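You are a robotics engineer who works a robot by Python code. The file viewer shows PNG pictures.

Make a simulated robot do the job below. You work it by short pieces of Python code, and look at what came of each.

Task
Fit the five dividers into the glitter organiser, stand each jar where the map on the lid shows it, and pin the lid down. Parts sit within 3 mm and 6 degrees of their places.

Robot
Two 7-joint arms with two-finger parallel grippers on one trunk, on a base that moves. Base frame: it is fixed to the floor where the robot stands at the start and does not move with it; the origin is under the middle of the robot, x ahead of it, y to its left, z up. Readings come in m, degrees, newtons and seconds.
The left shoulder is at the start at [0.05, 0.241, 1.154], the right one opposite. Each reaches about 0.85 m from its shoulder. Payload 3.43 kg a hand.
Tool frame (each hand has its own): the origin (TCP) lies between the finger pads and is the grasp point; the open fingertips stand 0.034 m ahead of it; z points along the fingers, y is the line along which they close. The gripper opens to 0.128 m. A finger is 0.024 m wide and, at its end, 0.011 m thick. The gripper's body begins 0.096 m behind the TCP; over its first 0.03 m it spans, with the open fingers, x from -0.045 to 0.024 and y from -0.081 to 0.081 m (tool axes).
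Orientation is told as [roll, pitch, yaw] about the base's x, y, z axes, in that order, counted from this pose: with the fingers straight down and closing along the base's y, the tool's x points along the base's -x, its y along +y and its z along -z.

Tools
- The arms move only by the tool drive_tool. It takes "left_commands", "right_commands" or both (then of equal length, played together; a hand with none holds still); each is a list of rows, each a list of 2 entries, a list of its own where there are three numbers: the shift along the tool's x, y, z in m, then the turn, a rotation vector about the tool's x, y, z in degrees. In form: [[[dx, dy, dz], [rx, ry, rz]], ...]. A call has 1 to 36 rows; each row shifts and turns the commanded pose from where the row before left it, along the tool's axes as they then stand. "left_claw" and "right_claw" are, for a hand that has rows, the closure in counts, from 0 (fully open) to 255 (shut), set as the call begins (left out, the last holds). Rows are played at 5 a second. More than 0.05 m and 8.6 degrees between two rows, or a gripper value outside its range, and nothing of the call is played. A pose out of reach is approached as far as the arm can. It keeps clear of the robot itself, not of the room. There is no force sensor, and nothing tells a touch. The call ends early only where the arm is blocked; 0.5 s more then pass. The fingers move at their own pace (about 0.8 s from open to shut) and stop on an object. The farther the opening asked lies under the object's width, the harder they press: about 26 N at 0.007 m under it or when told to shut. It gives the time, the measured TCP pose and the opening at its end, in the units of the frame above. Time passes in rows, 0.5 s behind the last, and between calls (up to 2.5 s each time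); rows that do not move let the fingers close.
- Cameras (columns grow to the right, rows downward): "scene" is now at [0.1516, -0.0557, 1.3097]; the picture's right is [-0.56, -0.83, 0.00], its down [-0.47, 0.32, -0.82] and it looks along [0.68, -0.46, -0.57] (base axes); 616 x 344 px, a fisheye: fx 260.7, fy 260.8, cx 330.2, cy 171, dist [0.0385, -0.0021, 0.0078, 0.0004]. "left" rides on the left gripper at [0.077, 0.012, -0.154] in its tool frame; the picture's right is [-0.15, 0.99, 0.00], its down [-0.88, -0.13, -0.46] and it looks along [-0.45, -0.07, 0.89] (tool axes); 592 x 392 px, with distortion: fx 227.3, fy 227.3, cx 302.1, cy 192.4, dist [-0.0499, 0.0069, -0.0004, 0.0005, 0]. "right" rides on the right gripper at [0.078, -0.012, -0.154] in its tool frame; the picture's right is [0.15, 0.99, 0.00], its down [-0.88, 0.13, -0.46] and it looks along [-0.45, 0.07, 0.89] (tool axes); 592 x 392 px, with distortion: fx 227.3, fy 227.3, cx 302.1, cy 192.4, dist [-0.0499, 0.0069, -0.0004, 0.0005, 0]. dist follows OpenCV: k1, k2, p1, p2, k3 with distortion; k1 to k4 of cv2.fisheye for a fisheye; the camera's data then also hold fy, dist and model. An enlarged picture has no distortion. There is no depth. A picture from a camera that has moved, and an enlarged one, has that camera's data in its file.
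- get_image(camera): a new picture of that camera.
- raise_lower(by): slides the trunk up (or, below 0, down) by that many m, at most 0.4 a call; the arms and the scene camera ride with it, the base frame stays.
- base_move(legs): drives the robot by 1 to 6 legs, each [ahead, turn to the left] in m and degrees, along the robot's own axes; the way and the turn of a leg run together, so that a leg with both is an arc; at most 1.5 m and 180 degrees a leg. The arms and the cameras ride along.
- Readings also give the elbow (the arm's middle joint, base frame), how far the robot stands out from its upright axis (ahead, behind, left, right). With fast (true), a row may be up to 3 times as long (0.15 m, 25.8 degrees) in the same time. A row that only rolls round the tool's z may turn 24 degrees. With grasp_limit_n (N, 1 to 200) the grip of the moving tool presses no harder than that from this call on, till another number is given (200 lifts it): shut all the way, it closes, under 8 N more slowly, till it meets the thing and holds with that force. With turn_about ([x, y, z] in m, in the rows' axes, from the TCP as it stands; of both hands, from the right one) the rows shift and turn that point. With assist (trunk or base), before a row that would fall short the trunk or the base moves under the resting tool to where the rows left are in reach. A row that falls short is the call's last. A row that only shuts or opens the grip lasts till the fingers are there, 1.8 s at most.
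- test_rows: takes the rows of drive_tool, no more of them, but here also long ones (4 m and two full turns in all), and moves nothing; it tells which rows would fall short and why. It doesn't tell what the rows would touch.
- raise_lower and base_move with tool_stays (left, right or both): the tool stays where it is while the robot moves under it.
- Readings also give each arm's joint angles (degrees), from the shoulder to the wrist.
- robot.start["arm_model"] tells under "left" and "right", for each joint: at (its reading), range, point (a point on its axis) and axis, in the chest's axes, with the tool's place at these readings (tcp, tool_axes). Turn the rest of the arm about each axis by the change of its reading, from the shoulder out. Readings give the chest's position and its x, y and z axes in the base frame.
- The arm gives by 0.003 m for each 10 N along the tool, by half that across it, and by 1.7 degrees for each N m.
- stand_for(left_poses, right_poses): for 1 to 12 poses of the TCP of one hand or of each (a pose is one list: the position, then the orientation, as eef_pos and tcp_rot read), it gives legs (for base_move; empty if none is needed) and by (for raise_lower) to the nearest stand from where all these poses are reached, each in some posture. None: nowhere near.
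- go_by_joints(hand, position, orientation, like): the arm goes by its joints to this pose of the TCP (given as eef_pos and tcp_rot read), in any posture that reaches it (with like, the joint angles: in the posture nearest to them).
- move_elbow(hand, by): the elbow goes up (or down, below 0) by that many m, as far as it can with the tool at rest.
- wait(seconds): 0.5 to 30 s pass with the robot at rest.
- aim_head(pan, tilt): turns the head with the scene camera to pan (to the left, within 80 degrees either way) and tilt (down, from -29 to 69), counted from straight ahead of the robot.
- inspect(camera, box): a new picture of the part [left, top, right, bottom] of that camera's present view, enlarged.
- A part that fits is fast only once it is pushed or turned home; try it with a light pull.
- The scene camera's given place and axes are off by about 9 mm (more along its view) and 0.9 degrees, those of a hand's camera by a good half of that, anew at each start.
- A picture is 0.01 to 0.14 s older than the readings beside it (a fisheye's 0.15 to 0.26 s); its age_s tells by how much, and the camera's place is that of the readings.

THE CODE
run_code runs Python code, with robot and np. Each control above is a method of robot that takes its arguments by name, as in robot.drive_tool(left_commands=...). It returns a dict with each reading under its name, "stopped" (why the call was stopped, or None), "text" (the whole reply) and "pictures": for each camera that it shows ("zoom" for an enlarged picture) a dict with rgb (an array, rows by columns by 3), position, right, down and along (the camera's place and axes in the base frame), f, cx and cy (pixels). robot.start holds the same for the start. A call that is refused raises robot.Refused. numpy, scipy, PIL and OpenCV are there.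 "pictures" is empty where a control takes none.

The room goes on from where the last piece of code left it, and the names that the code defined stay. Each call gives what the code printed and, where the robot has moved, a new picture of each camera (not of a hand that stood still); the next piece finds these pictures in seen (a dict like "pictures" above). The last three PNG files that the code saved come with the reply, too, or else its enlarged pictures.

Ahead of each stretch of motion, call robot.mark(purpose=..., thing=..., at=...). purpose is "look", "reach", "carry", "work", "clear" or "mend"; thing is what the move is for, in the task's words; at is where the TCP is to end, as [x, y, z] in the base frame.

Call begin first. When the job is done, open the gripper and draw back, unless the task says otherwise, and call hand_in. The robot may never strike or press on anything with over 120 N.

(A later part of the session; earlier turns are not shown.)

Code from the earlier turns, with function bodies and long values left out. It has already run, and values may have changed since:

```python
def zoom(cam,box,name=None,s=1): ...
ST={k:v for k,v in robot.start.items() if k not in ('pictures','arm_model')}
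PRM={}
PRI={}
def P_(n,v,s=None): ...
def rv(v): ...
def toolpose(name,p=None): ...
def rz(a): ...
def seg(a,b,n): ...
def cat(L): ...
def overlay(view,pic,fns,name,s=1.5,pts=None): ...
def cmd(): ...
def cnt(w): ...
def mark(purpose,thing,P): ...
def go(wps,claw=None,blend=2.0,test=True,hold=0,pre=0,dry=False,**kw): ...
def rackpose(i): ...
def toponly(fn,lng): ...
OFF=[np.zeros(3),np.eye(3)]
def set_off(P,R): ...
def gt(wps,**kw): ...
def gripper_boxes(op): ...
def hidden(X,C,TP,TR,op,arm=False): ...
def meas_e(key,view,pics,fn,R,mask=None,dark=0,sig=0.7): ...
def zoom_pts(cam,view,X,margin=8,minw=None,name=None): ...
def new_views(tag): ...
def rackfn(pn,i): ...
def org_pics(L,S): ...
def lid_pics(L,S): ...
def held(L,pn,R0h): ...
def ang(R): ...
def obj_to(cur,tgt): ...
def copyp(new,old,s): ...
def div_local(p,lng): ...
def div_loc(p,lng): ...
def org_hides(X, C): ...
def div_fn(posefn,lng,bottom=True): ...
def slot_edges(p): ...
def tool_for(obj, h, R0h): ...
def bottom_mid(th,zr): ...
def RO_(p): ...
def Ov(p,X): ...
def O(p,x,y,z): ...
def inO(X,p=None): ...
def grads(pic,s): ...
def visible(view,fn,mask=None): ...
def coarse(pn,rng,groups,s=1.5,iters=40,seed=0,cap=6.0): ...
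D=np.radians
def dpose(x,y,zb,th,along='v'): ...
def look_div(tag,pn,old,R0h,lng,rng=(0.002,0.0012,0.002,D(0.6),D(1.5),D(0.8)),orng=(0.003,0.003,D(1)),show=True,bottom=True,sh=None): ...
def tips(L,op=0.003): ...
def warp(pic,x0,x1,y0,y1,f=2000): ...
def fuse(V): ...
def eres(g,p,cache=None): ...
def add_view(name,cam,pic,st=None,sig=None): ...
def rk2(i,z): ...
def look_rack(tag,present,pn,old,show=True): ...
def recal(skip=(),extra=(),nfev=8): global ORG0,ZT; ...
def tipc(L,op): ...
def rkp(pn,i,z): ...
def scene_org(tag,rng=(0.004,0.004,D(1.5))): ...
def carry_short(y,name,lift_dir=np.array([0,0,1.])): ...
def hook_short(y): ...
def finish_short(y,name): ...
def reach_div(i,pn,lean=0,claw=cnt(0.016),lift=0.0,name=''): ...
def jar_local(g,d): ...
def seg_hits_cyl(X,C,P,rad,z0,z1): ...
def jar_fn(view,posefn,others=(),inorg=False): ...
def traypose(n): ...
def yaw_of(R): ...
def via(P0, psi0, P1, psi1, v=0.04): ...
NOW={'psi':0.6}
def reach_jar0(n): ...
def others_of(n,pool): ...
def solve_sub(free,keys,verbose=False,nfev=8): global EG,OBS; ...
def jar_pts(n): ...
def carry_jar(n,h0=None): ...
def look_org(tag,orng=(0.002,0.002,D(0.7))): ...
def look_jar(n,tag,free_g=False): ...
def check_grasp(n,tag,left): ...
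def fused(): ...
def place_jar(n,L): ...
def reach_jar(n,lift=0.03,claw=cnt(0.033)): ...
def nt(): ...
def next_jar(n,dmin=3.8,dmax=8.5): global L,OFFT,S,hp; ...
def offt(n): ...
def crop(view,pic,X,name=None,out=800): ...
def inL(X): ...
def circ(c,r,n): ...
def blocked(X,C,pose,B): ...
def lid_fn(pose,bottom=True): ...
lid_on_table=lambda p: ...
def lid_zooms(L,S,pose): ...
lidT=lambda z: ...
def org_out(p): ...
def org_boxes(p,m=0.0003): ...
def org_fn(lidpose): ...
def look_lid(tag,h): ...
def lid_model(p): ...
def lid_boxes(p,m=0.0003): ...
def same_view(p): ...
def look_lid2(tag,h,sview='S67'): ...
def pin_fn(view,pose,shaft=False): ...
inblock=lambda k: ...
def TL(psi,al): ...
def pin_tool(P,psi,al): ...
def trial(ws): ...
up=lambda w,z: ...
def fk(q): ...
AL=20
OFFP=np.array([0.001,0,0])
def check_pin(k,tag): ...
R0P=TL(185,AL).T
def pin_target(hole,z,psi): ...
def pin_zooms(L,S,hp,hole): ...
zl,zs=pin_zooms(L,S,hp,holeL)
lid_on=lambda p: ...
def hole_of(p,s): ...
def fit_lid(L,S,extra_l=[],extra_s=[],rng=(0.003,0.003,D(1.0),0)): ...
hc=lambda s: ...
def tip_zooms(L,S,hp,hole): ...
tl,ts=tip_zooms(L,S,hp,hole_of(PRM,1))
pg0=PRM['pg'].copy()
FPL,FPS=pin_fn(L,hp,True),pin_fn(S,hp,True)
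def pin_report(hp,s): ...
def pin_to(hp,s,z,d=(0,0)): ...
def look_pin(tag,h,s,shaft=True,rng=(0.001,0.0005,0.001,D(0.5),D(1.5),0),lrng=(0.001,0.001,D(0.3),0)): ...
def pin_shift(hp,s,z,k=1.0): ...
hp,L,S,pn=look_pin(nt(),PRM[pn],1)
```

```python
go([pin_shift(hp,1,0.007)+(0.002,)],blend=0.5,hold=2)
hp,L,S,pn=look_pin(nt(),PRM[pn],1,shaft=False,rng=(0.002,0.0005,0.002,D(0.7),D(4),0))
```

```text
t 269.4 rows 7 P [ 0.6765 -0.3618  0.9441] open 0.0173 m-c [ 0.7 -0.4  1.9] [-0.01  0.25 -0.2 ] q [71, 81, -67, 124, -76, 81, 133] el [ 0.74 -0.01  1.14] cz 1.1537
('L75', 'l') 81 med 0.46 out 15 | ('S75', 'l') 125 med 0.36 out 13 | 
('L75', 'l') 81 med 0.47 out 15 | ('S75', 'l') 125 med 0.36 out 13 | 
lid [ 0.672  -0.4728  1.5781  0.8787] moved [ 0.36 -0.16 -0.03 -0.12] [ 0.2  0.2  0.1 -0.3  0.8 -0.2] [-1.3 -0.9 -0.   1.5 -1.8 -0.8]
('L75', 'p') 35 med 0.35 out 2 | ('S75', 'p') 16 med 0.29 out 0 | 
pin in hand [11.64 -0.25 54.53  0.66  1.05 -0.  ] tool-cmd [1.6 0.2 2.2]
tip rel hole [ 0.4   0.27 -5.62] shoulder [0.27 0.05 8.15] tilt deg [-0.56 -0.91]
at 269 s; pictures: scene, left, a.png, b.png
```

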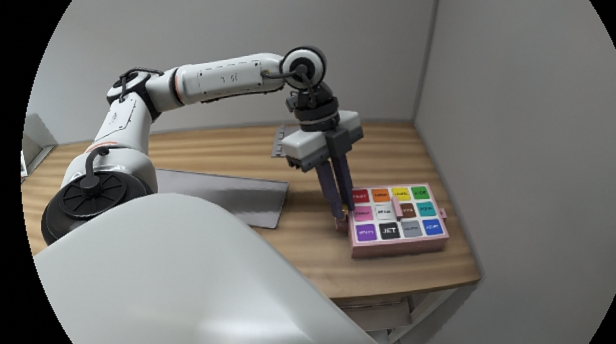

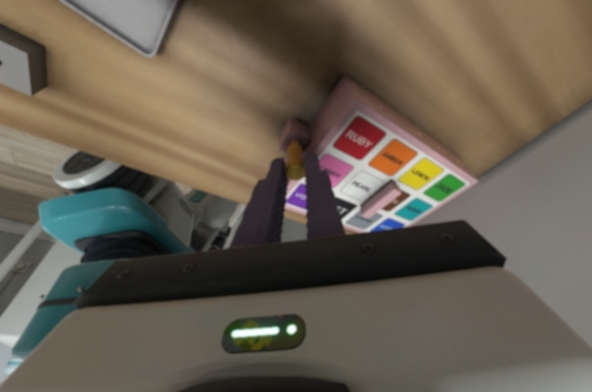

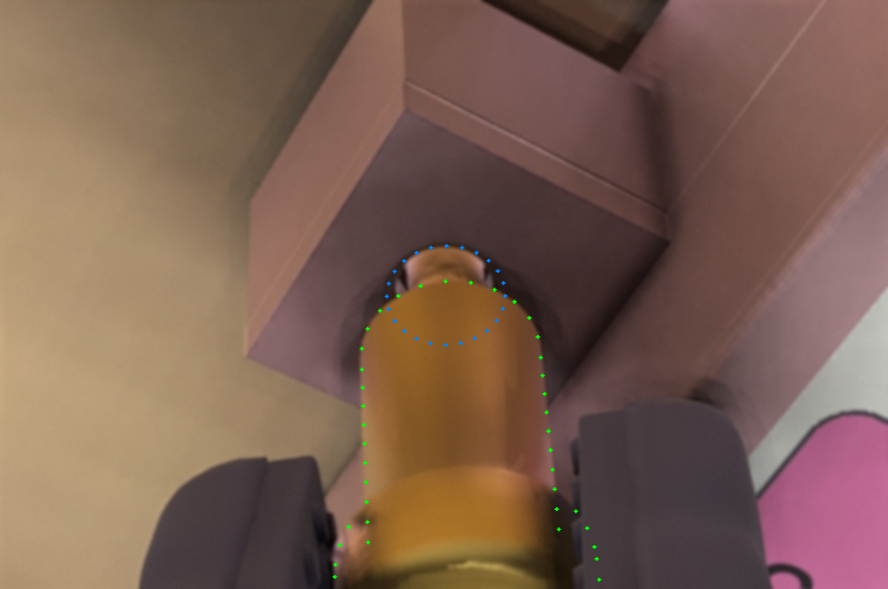

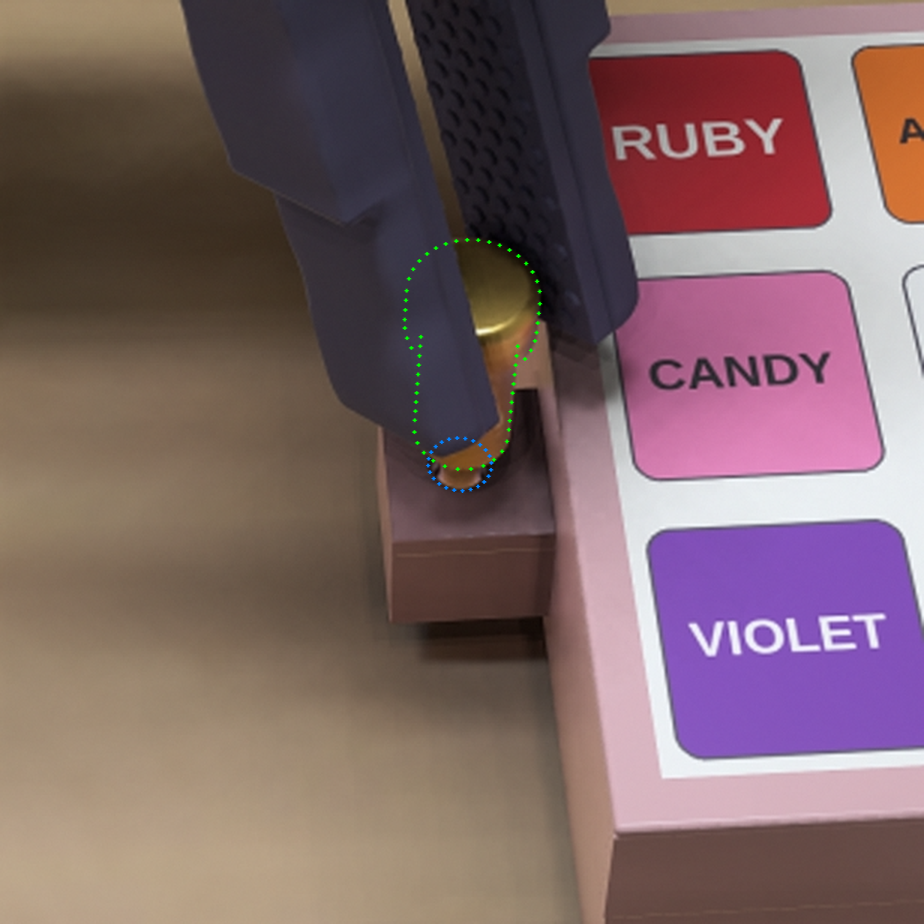

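```python
mark('work','first pin: press home',cmd()[0]+OFF[0]-[0,0,0.007])
Pc,Rc=cmd()
go([(Pc-[0,0,0.004],Rc,0.002)],blend=0.3,hold=0)
e=(fused()[0]-cmd()[0])*1000;print('tool-cmd',e.round(1))
if e[2]<3.2:
    Pc,Rc=cmd();go([(Pc-[0,0,0.005],Rc,0.002)],blend=0.3,hold=1)
hp,L,S,pn=look_pin(nt(),PRM[pn],1,shaft=False,rng=(0.002,0.0005,0.002,D(0.7),D(4),0))
zoom('scene',[330,172,455,272],'c.png',1.5)
```

```text
t 270.2 rows 3 P [ 0.6768 -0.3617  0.9403] open 0.0173 m-c [ 1.  -0.3  2.1] [-0.07  0.33 -0.3 ] q [70, 81, -67, 124, -76, 81, 133] el [ 0.74 -0.01  1.14] cz 1.1538
tool-cmd [ 0.8 -0.3  2.6]
t 271.1 rows 4 P [ 0.6766 -0.3616  0.937 ] open 0.0173 m-c [ 0.8 -0.1  3.8] [-0.21  0.21 -0.13] q [70, 81, -67, 124, -77, 80, 133] el [ 0.74 -0.01  1.14] cz 1.1537
('L76', 'l') 78 med 0.44 out 15 | ('S76', 'l') 123 med 0.41 out 17 | 
('L76', 'l') 77 med 0.44 out 13 | ('S76', 'l') 123 med 0.41 out 17 | 
lid [ 0.6722 -0.4722  1.5783  0.8785] moved [ 0.18  0.54  0.01 -0.21] [ 0.3  0.1  0.3 -0.1  1.1 -0.4] [-1.6 -0.7 -0.3  1.7 -2.4  0.2]
('L76', 'p') 35 med 0.29 out 2 | ('S76', 'p') 17 med 0.43 out 0 | 
pin in hand [12.06 -0.37 54.04  1.29  1.93 -0.  ] tool-cmd [1.3 0.4 3.9]
tip rel hole [  0.4    0.41 -12.39] shoulder [ 0.2  -0.03  1.38] tilt deg [-0.82 -1.8 ]
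at 271 s; pictures: scene, left, a.png, b.png, c.png
```

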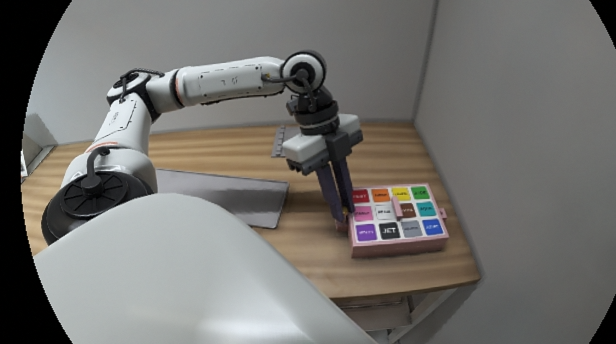

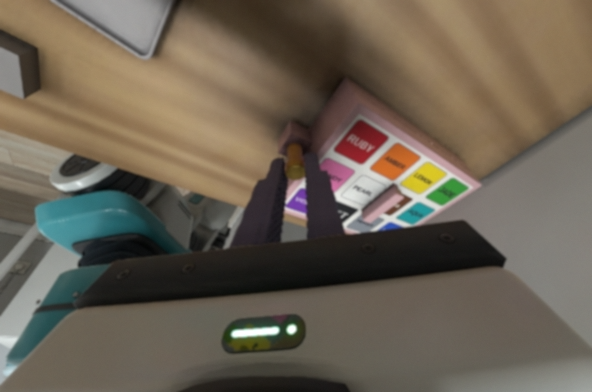

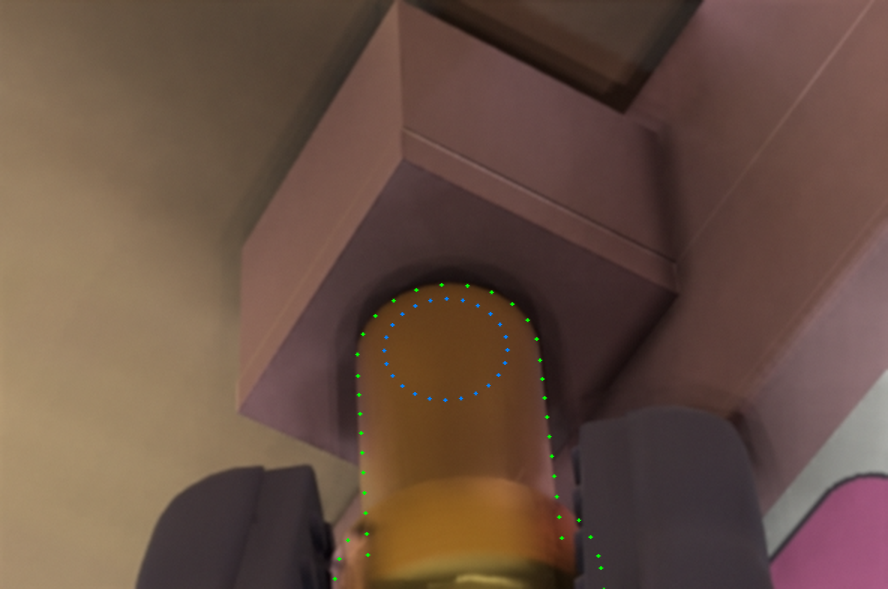

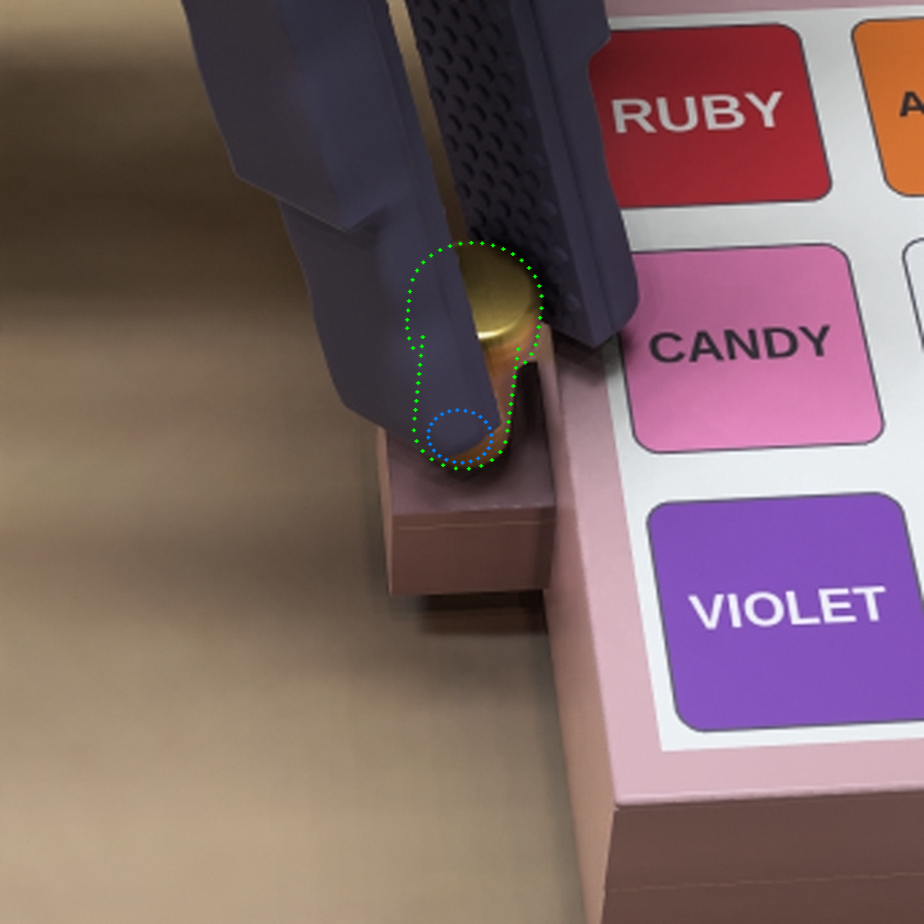

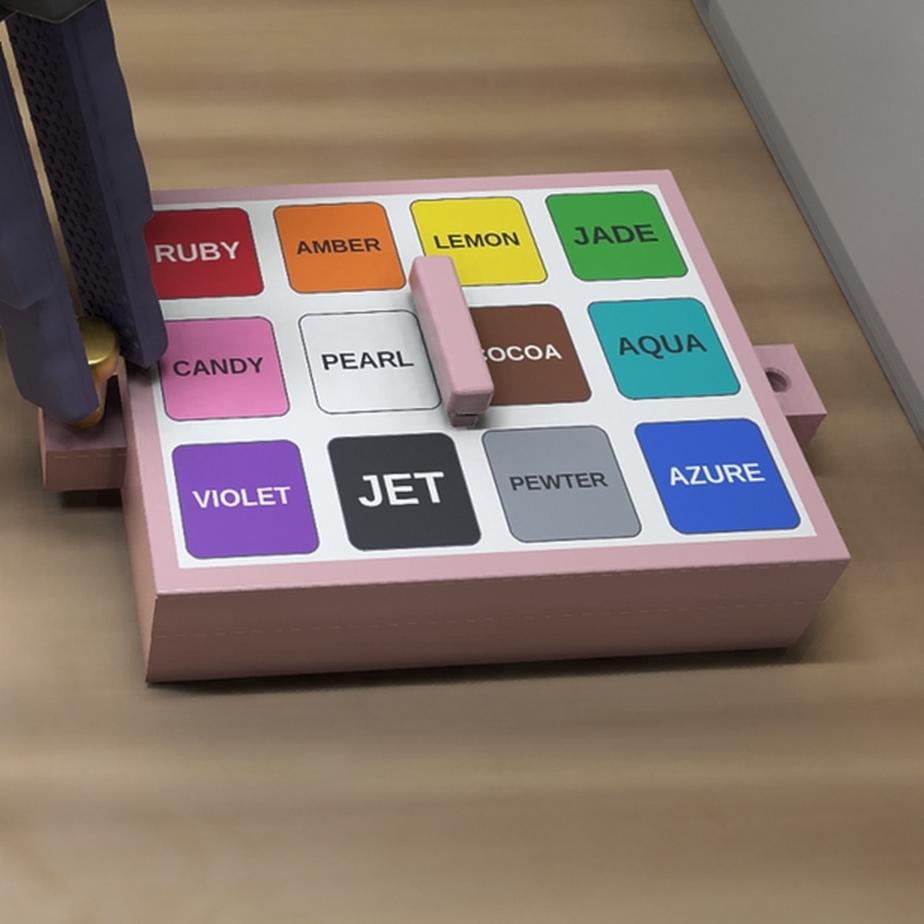

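```python
Pc,Rc=cmd();go([(Pc-[0,0,0.003],Rc,0.0015)],blend=0.3,hold=1)
hp,L,S,pn=look_pin(nt(),PRM[pn],1,shaft=False,rng=(0.002,0.0005,0.002,D(0.7),D(4),0))
zoom('scene',[330,172,455,272],'c.png',1.5)
```

```text
t 271.9 rows 4 P [ 0.6762 -0.3623  0.9366] open 0.0173 m-c [ 0.4 -0.9  6.4] [-0.29  0.15 -0.1 ] q [70, 81, -68, 124, -77, 80, 132] el [ 0.74 -0.01  1.14] cz 1.1533
('L77', 'l') 77 med 0.42 out 14 | ('S77', 'l') 123 med 0.46 out 10 | 
('L77', 'l') 77 med 0.41 out 14 | ('S77', 'l') 123 med 0.46 out 10 | 
lid [ 0.6722 -0.4728  1.5782  0.8786] moved [ 0.05 -0.58 -0.    0.08] [ 0.3  0.2  0.2  0.3  1.4 -0.5] [-1.7 -1.2 -0.4  1.6 -2.6  0.1]
('L77', 'p') 24 med 0.54 out 1 | ('S77', 'p') 12 med 0.37 out 0 | 
pin in hand [11.93 -0.46 54.42  1.31  1.81 -0.  ] tool-cmd [ 1.4 -0.1  6. ]
tip rel hole [  0.13   0.28 -13.66] shoulder [-0.05 -0.11  0.11] tilt deg [-0.76 -1.66]
at 272 s; pictures: scene, a.png, b.png, c.png
```

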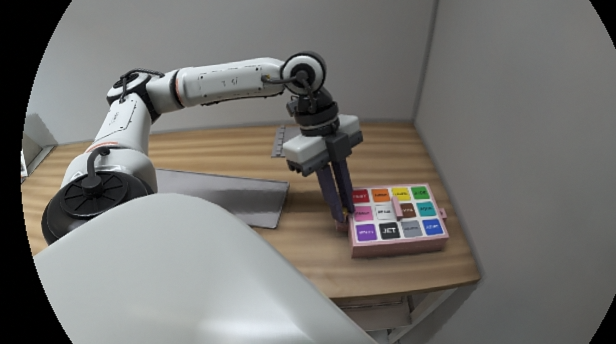

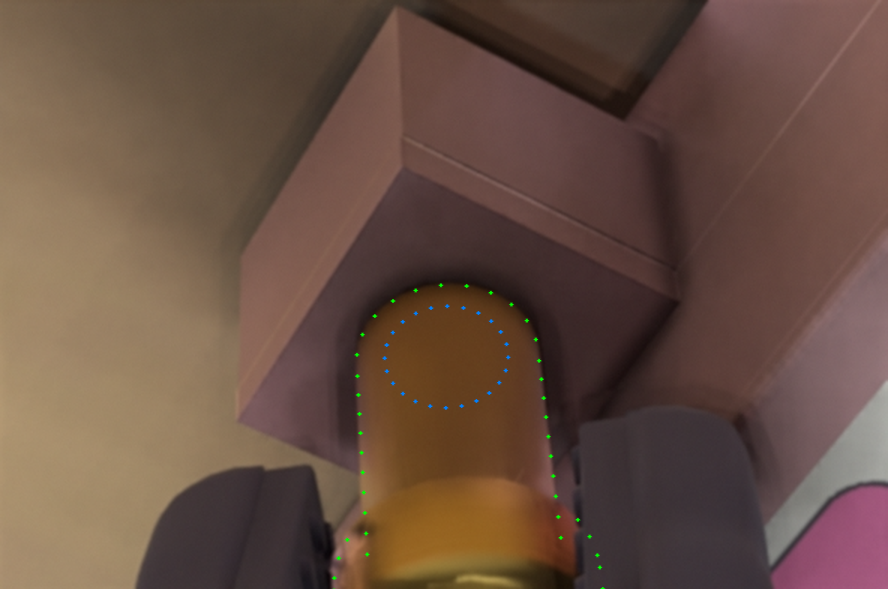

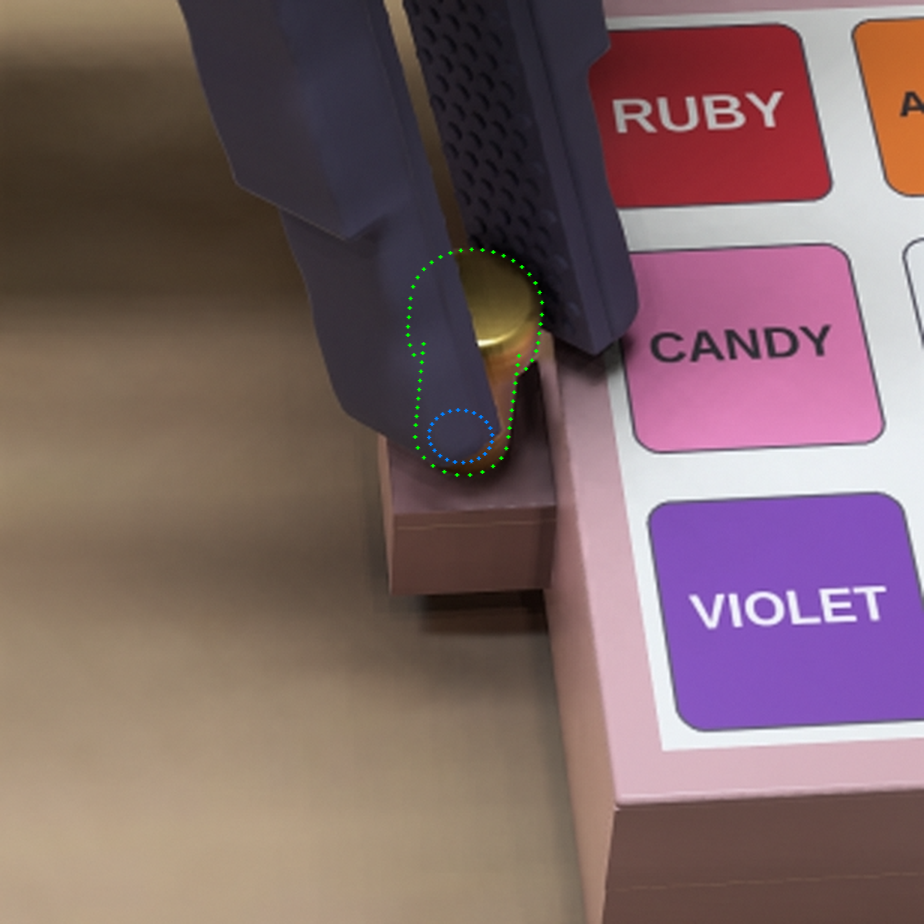

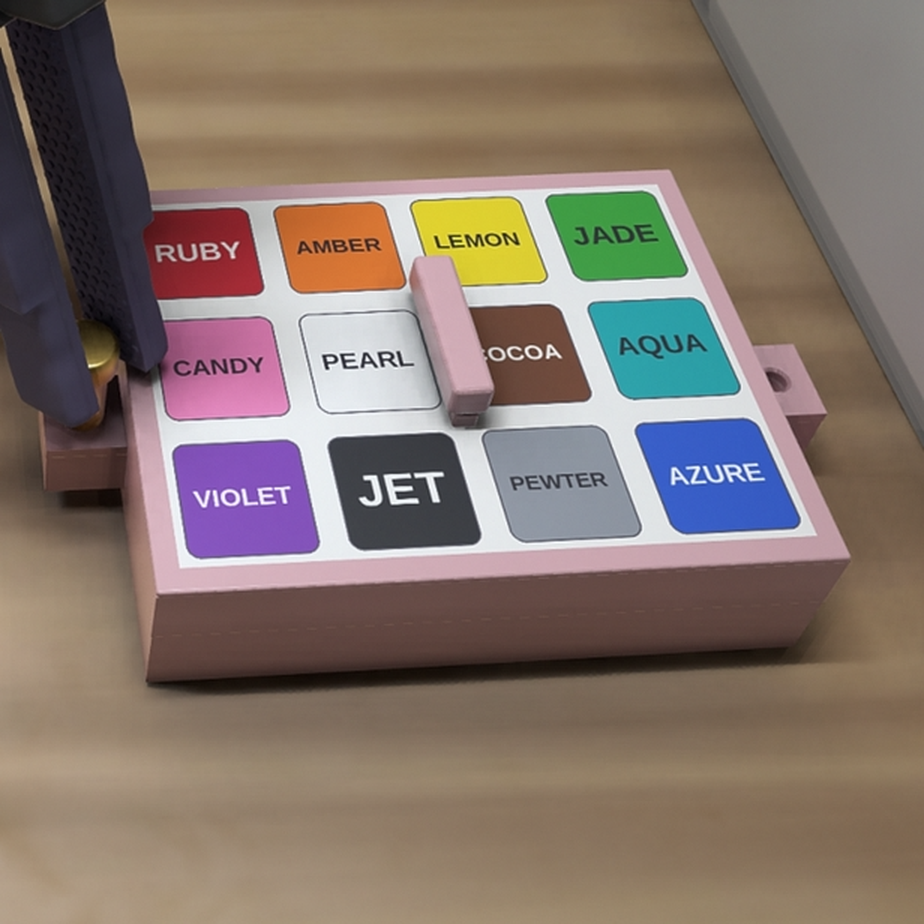

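```python
Pc,Rc=cmd();mark('work','first pin: light pull to check it',Pc+OFF[0]+[0,0,0.0075])
go([(Pc+[0,0,0.0078],Rc,0.0026)],blend=0.3,hold=2)
PRI['lidp']=(PRI['lidp'][0],np.array([0.005,0.005,0.03,0.003]))
zc=zoom('scene',[330,172,455,272],'c.png',1.5)
hp,L,S,pn=look_pin(nt(),PRM[pn],1,shaft=False,rng=(0.002,0.0005,0.002,D(0.7),D(4),0),lrng=(0.001,0.001,D(0.3),0.002))
```

```text
t 273.3 rows 6 P [ 0.6765 -0.3629  0.9385] open 0.0173 m-c [ 0.7 -1.4  0.5] [-0.01  0.11 -0.16] q [70, 81, -67, 125, -77, 80, 133] el [ 0.73 -0.01  1.14] cz 1.1538
('L78', 'l') 79 med 0.58 out 13 | ('S78', 'l') 124 med 0.44 out 8 | 
('L78', 'l') 79 med 0.56 out 12 | ('S78', 'l') 124 med 0.43 out 8 | 
lid [ 0.6722 -0.4738  1.5799  0.8792] moved [-0.07 -0.99  0.09  0.61] [ 0.4  0.1  0.1 -2.4  0.2 -0.7] [-1.9 -0.3 -0.6 -3.5 -1.8  2.2]
('L78', 'p') 35 med 0.43 out 1 | ('S78', 'p') 18 med 0.49 out 1 | 
pin in hand [11.68 -0.43 54.96  0.99  1.83 -0.  ] tool-cmd [ 1.4 -0.6 -0.2]
tip rel hole [  0.3    0.5  -13.08] shoulder [0.05 0.14 0.69] tilt deg [-1.06 -1.49]
at 273 s; pictures: scene, c.png, a.png, b.png
```

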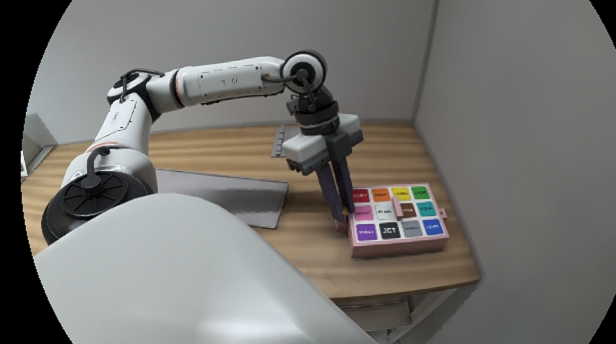

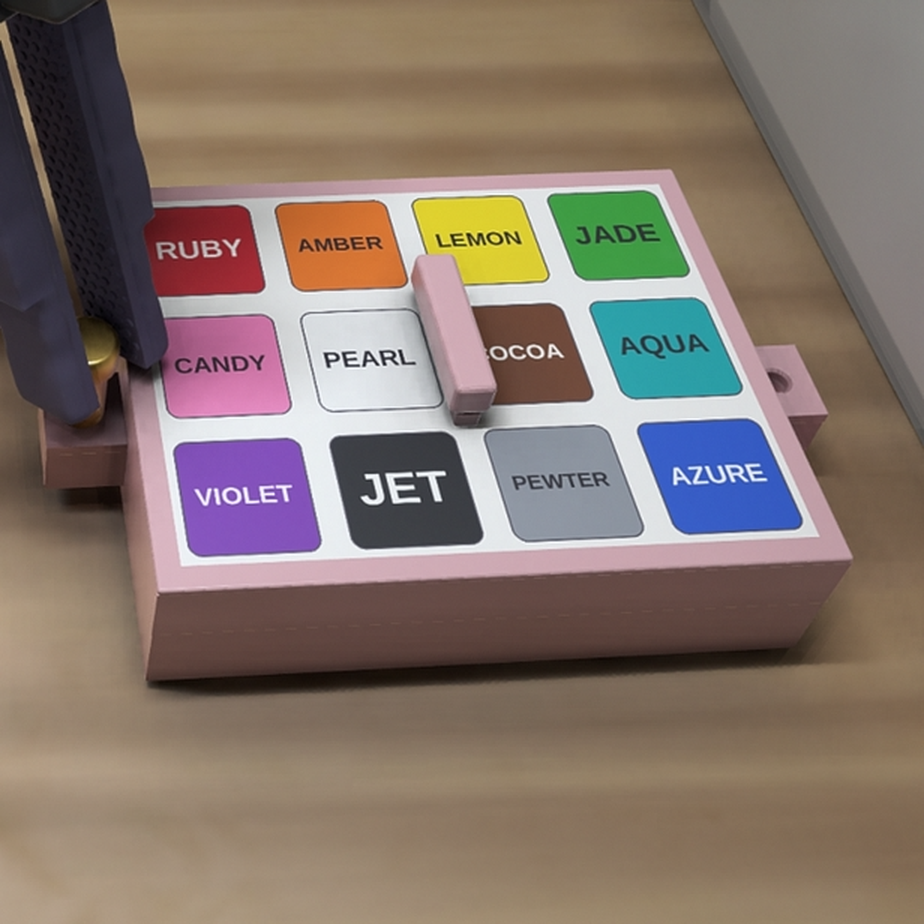

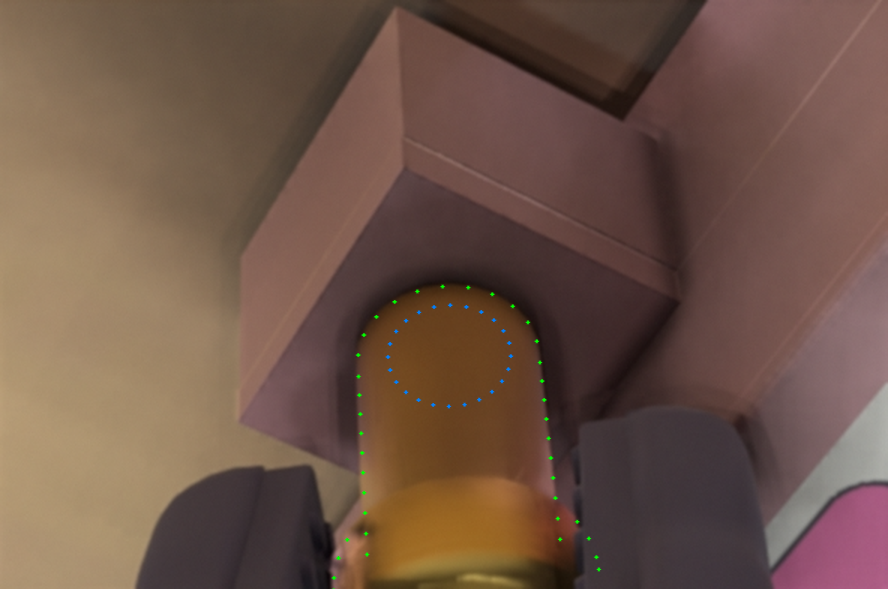

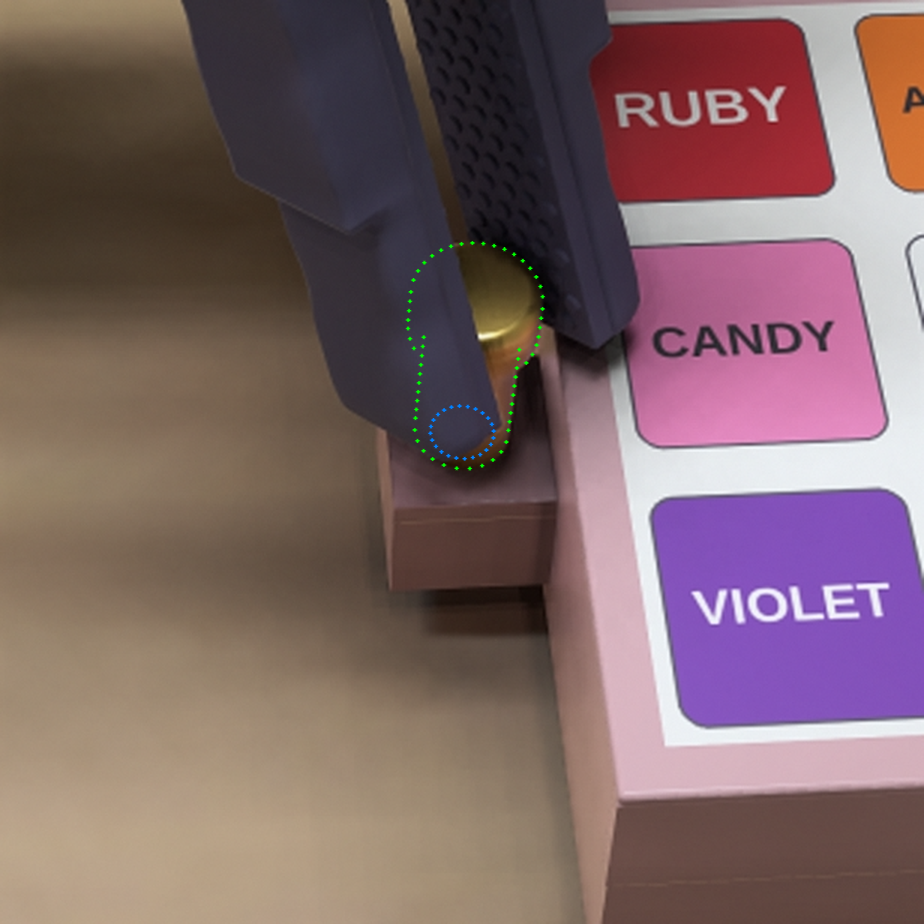

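```python
PRI['lidp']=(PRI['lidp'][0],np.array([0.005,0.005,0.03,0.0005]))
Pc,Rc=cmd();go([(Pc-[0,0,0.0027],Rc,0.003)],blend=0.1)
G=pin_tool(PRM['pin1']+[0.0006,0.0004,0],182,AL)
Pc,Rc=cmd();p0=Pc+OFF[0];R0t=OFF[1]@Rc
Gc=(G[0]-OFFP+[0,0,0.0012],G[1])
w=[(p0+[0,0,0.028],R0t,0.014),up(Gc,0.04)+(0.04,6),up(Gc,0.016)+(0.014,),Gc+(0.007,)]
mark('reach','second pin',G[0])
gt(w,claw=cnt(0.031),pre=1,blend=2.0,hold=2);NOW['psi']=182
L,pn=check_pin(1,nt())
zoom('scene',[330,172,455,272],'b.png',1.5)
```

```text
t 273.7 rows 1 P [ 0.677  -0.3609  0.9361] open 0.0173 m-c [1.1 0.5 0.8] [-0.01  0.25 -0.2 ] q [70, 81, -67, 124, -77, 80, 133] el [ 0.73 -0.01  1.14] cz 1.1538
t 278.1 rows 19 P [ 0.6304 -0.078   0.9244] open 0.0313 m-c [ 1.5  0.4 -1.6] [-0.29 -0.1  -0.27] q [78, 134, -87, 137, -72, 91, 54] el [0.52 0.15 1.2 ] cz 1.1559
('L79', 'pin') 56 med 0.27 out 7 | 
pin moved [ 0.3  0.8 -1.2] head in tool [ 2.3 -0.5 28.1] want 2.0 0 27.500000000000004 tool-cmd [ 1.1  0.1 -1.2]
at 278 s; pictures: scene, left, a.png, b.png
```

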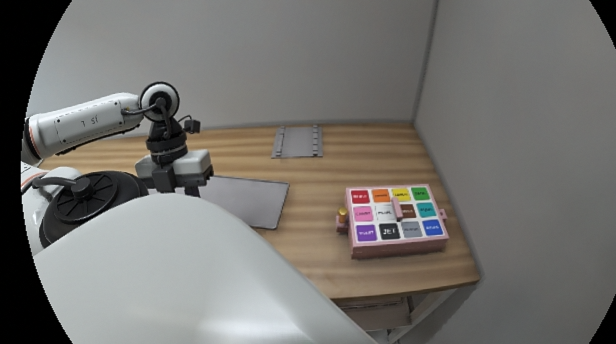

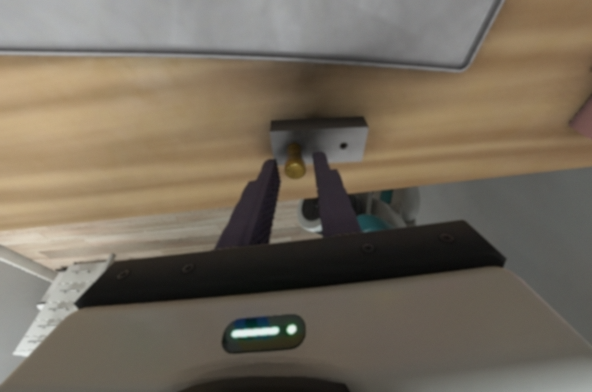

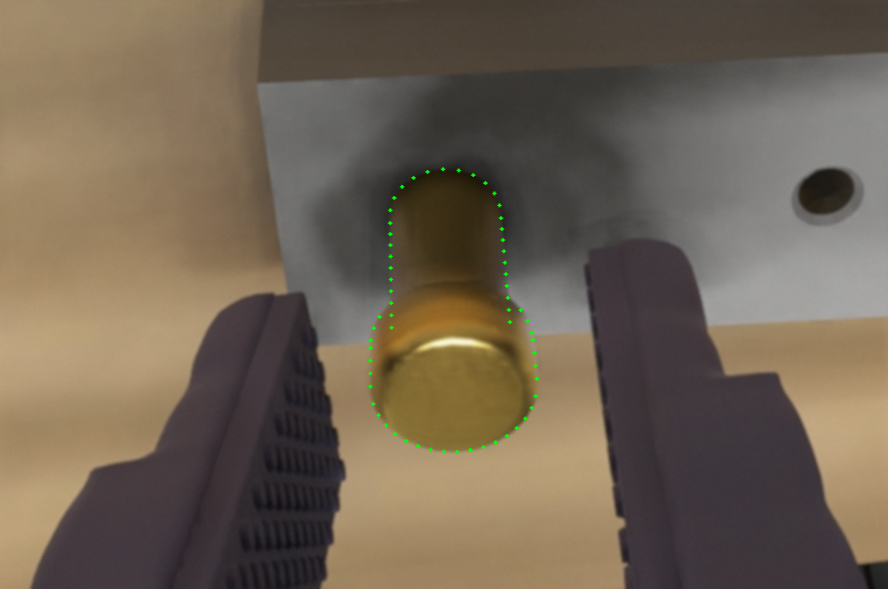

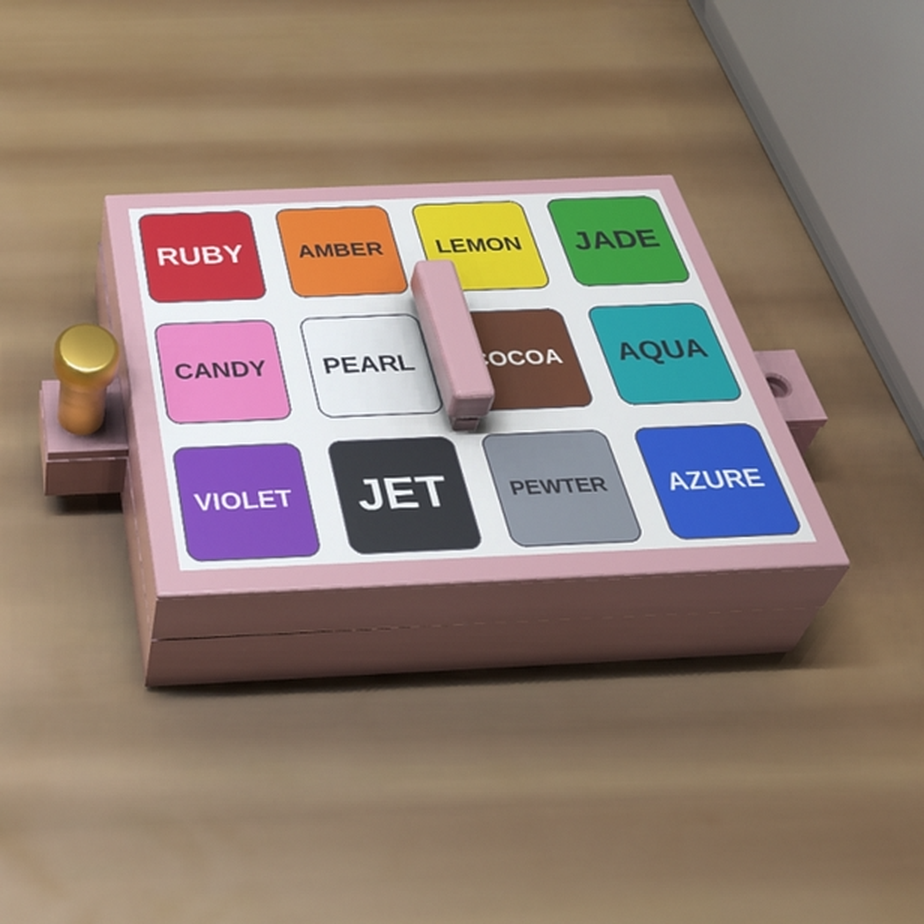

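```python
Lg,png=L,pn
g=robot.get_image(camera='scene')['pictures']['scene'];S='S'+nt();add_view(S,'scene',g,ST);seen['scene']=g
c=lambda x0,x1,y0,y1,z0,z1:[O(PRM,x,y,z) for x in (x0,x1) for y in (y0,y1) for z in (z0,z1)]
zA=zoom_pts('scene',S,c(-0.075,0.02,0.05,0.12,0,0.066),margin=2,name='a.png')
zB=zoom_pts('scene',S,c(-0.075,0.02,-0.12,-0.05,0,0.05),margin=2,name='b.png')
zC=zoom_pts('scene',S,c(-0.02,0.075,0.06,0.12,0,0.066),margin=2,name='c.png')
print(zA['f'],zB['f'],zC['f'])
```

```text
2298.0 2298.0 2298.0
at 278 s; pictures: a.png, b.png, c.png
```

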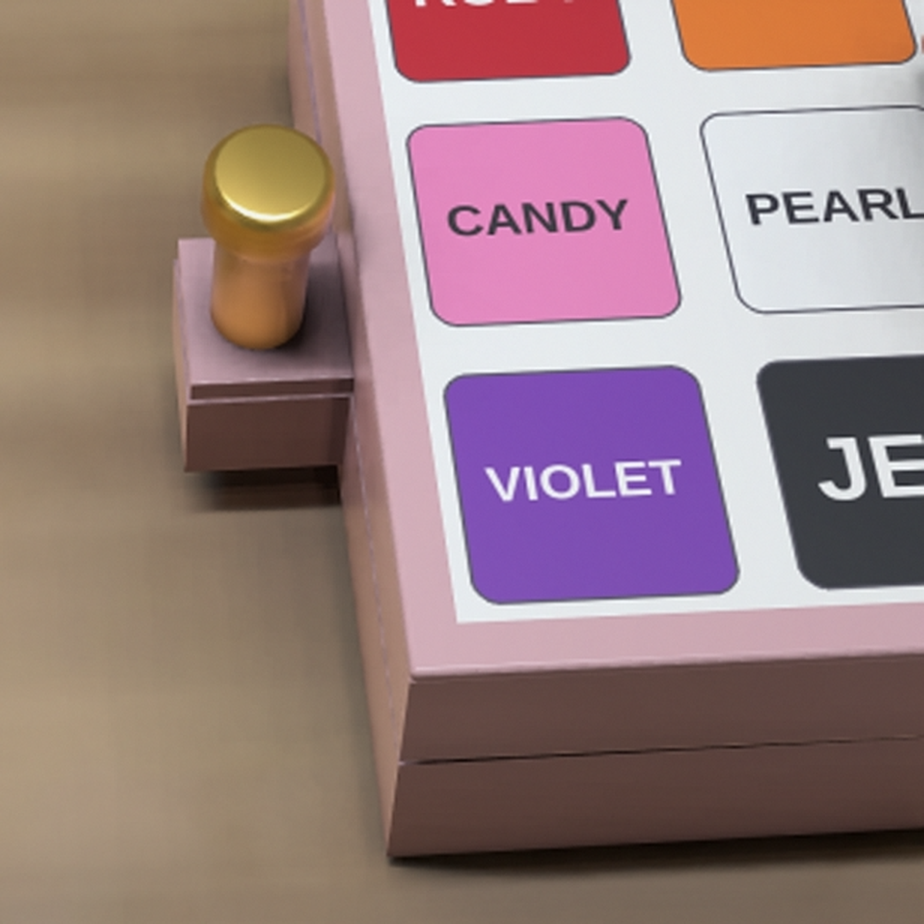

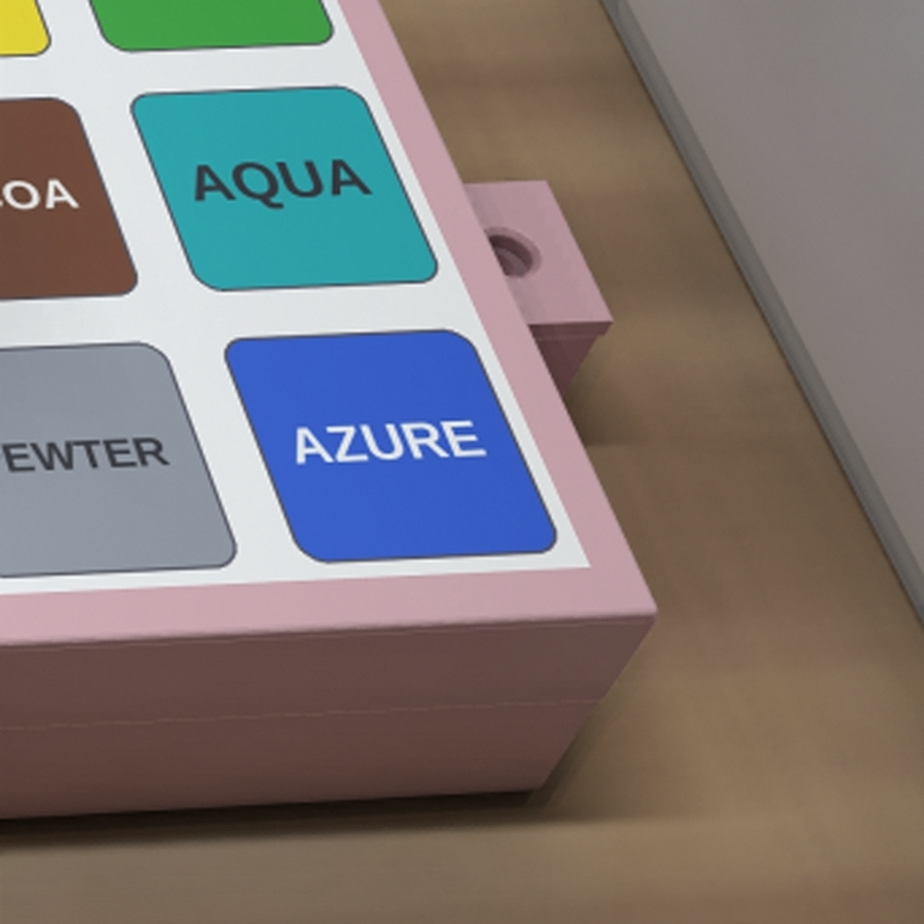

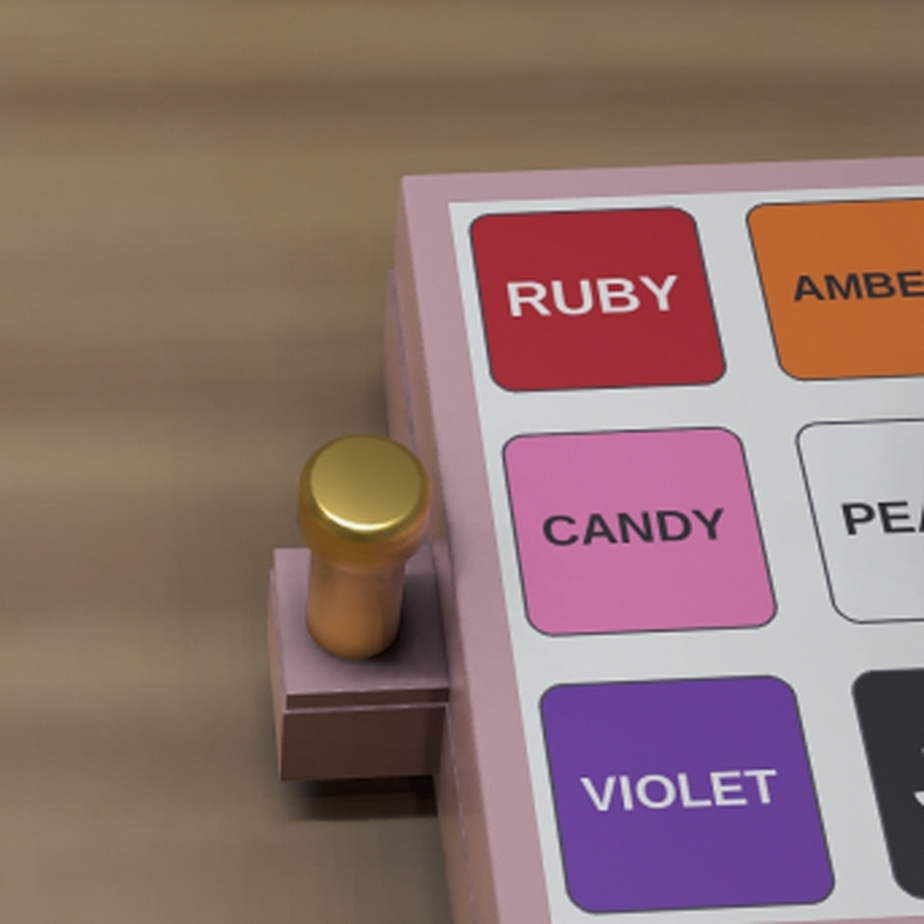

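```python
P_('lidt',[0,0],[D(0.1)]*2)
lid_on6=lambda p:(lid_on(p)[0],rv([p['lidt'][0],p['lidt'][1],0])@lid_on(p)[1])
FL6=lid_fn(lid_on6,bottom=False)
def org_low(p):
    a,b=p['ab'];H=p['H'][0];e,ee,_=p['ear'];ze=p['zear'][0];L=[]
    for s in (1,-1):
        for t in (1,-1):
            L.append(seg((t*b,s*a,0.003),(t*b,s*a,H-0.003),8))
            L.append(seg((t*e,s*ee,ze+0.002),(t*e,s*ee,H-0.002),6))
            L.append(seg((t*e,s*(a+0.004),ze),(t*e,s*(ee-0.002),ze),5))
        L.append(seg((s*b,-a+0.004,0.0002),(s*b,a-0.004,0.0002),20))
    X,T=cat(L); return Ov(p,X),T@rz(p['org'][2]).T
P_('zear',[0.006],[0.002])
def olow_fn(view):
    fn=lambda p:org_low(p)
    def boxes(p,m=0.0003):
        B=org_boxes(p,m);B[1][0][2]=p['zear'][0]+m;return B
    fn.mask=lambda i,X,C:not blocked(X,C,(O(PRM,0,0,0),RO_(PRM)),boxes(PRM)) and not blocked(X,C,lid_on(PRM),lid_boxes(PRM,-0.0004))
    return fn
_,sp=lid_zooms('L79',S,lid_on);PRM['lidp'][:]=[0.6725,-0.4729,1.575,0.8787]
pics=[zA,zB,zC]+sp
FOL=olow_fn(S)
coarse('lidp',(0.002,0.002,D(0.6),0),[(S,pics,FL6)],iters=15)
for R_ in (5,3):
    meas_e((S,'l'),S,pics,FL6,R_);solve_sub(['lidp','lidt'],[(S,'l')],verbose=True)
print(PRM['lidp'],PRM['lidt']*57.3)
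PRM['org'][:]=[PRM['lidp'][0],PRM['lidp'][1]+0.0004,0.008]
P_('ps1',[0,0,0,0,0],[0.0002,0.0002,0.002,D(1.5),D(1.5)])
seat=lambda k,s:(lambda p:(O(p,p[k][0],s*0.1066+p[k][1],0)*[1,1,0]+[0,0,hole_of(p,s)[2]+p[k][2]],rv([p[k][3],p[k][4],0])))
FP1=pin_fn(S,seat('ps1',1))
for R_ in (5,3):
    meas_e((S,'o'),S,pics,FOL,R_);solve_sub(['org','zear'],[(S,'o')],verbose=True)
for R_ in (6,4):
    meas_e((S,'p1'),S,pics,FP1,R_);solve_sub(['ps1'],[(S,'p1')],verbose=True)
print('org',PRM['org'],PRM['zear'],'lid in org',np.round(inO(lid_on(PRM)[0])*1000,2),np.degrees(PRM['lidp'][2]-PRM['org'][2])-90)
for s in (1,-1): print('lid hole in org',np.round(inO(hole_of(PRM,s))*1000,2))
print('pin1',PRM['ps1']*[1000,1000,1000,57.3,57.3])
overlay(S,zA,[FL6,FOL,FP1],'a.png');overlay(S,zB,[FL6,FOL],'b.png')
```

```text
('S80', 'l') 146 med 0.57 out 17 | 
('S80', 'l') 146 med 0.57 out 17 | 
[ 0.6734 -0.4732  1.5727  0.8784] [-0.083   0.1246]
('S80', 'o') 67 med 0.26 out 1 | 
('S80', 'o') 67 med 0.26 out 1 | 
('S80', 'p1') 54 med 0.42 out 9 | 
('S80', 'p1') 54 med 0.29 out 3 | 
org [ 0.6731 -0.4726  0.0086] [0.008] lid in org [ 0.25 -0.58 27.25] -0.3839922425422486
lid hole in org [  0.97 105.92  29.6 ]
lid hole in org [  -0.46 -107.07   29.6 ]
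pin1 [-0.022  -0.1775  0.2388  1.2654  0.1399]
at 278 s; pictures: a.png, b.png
```

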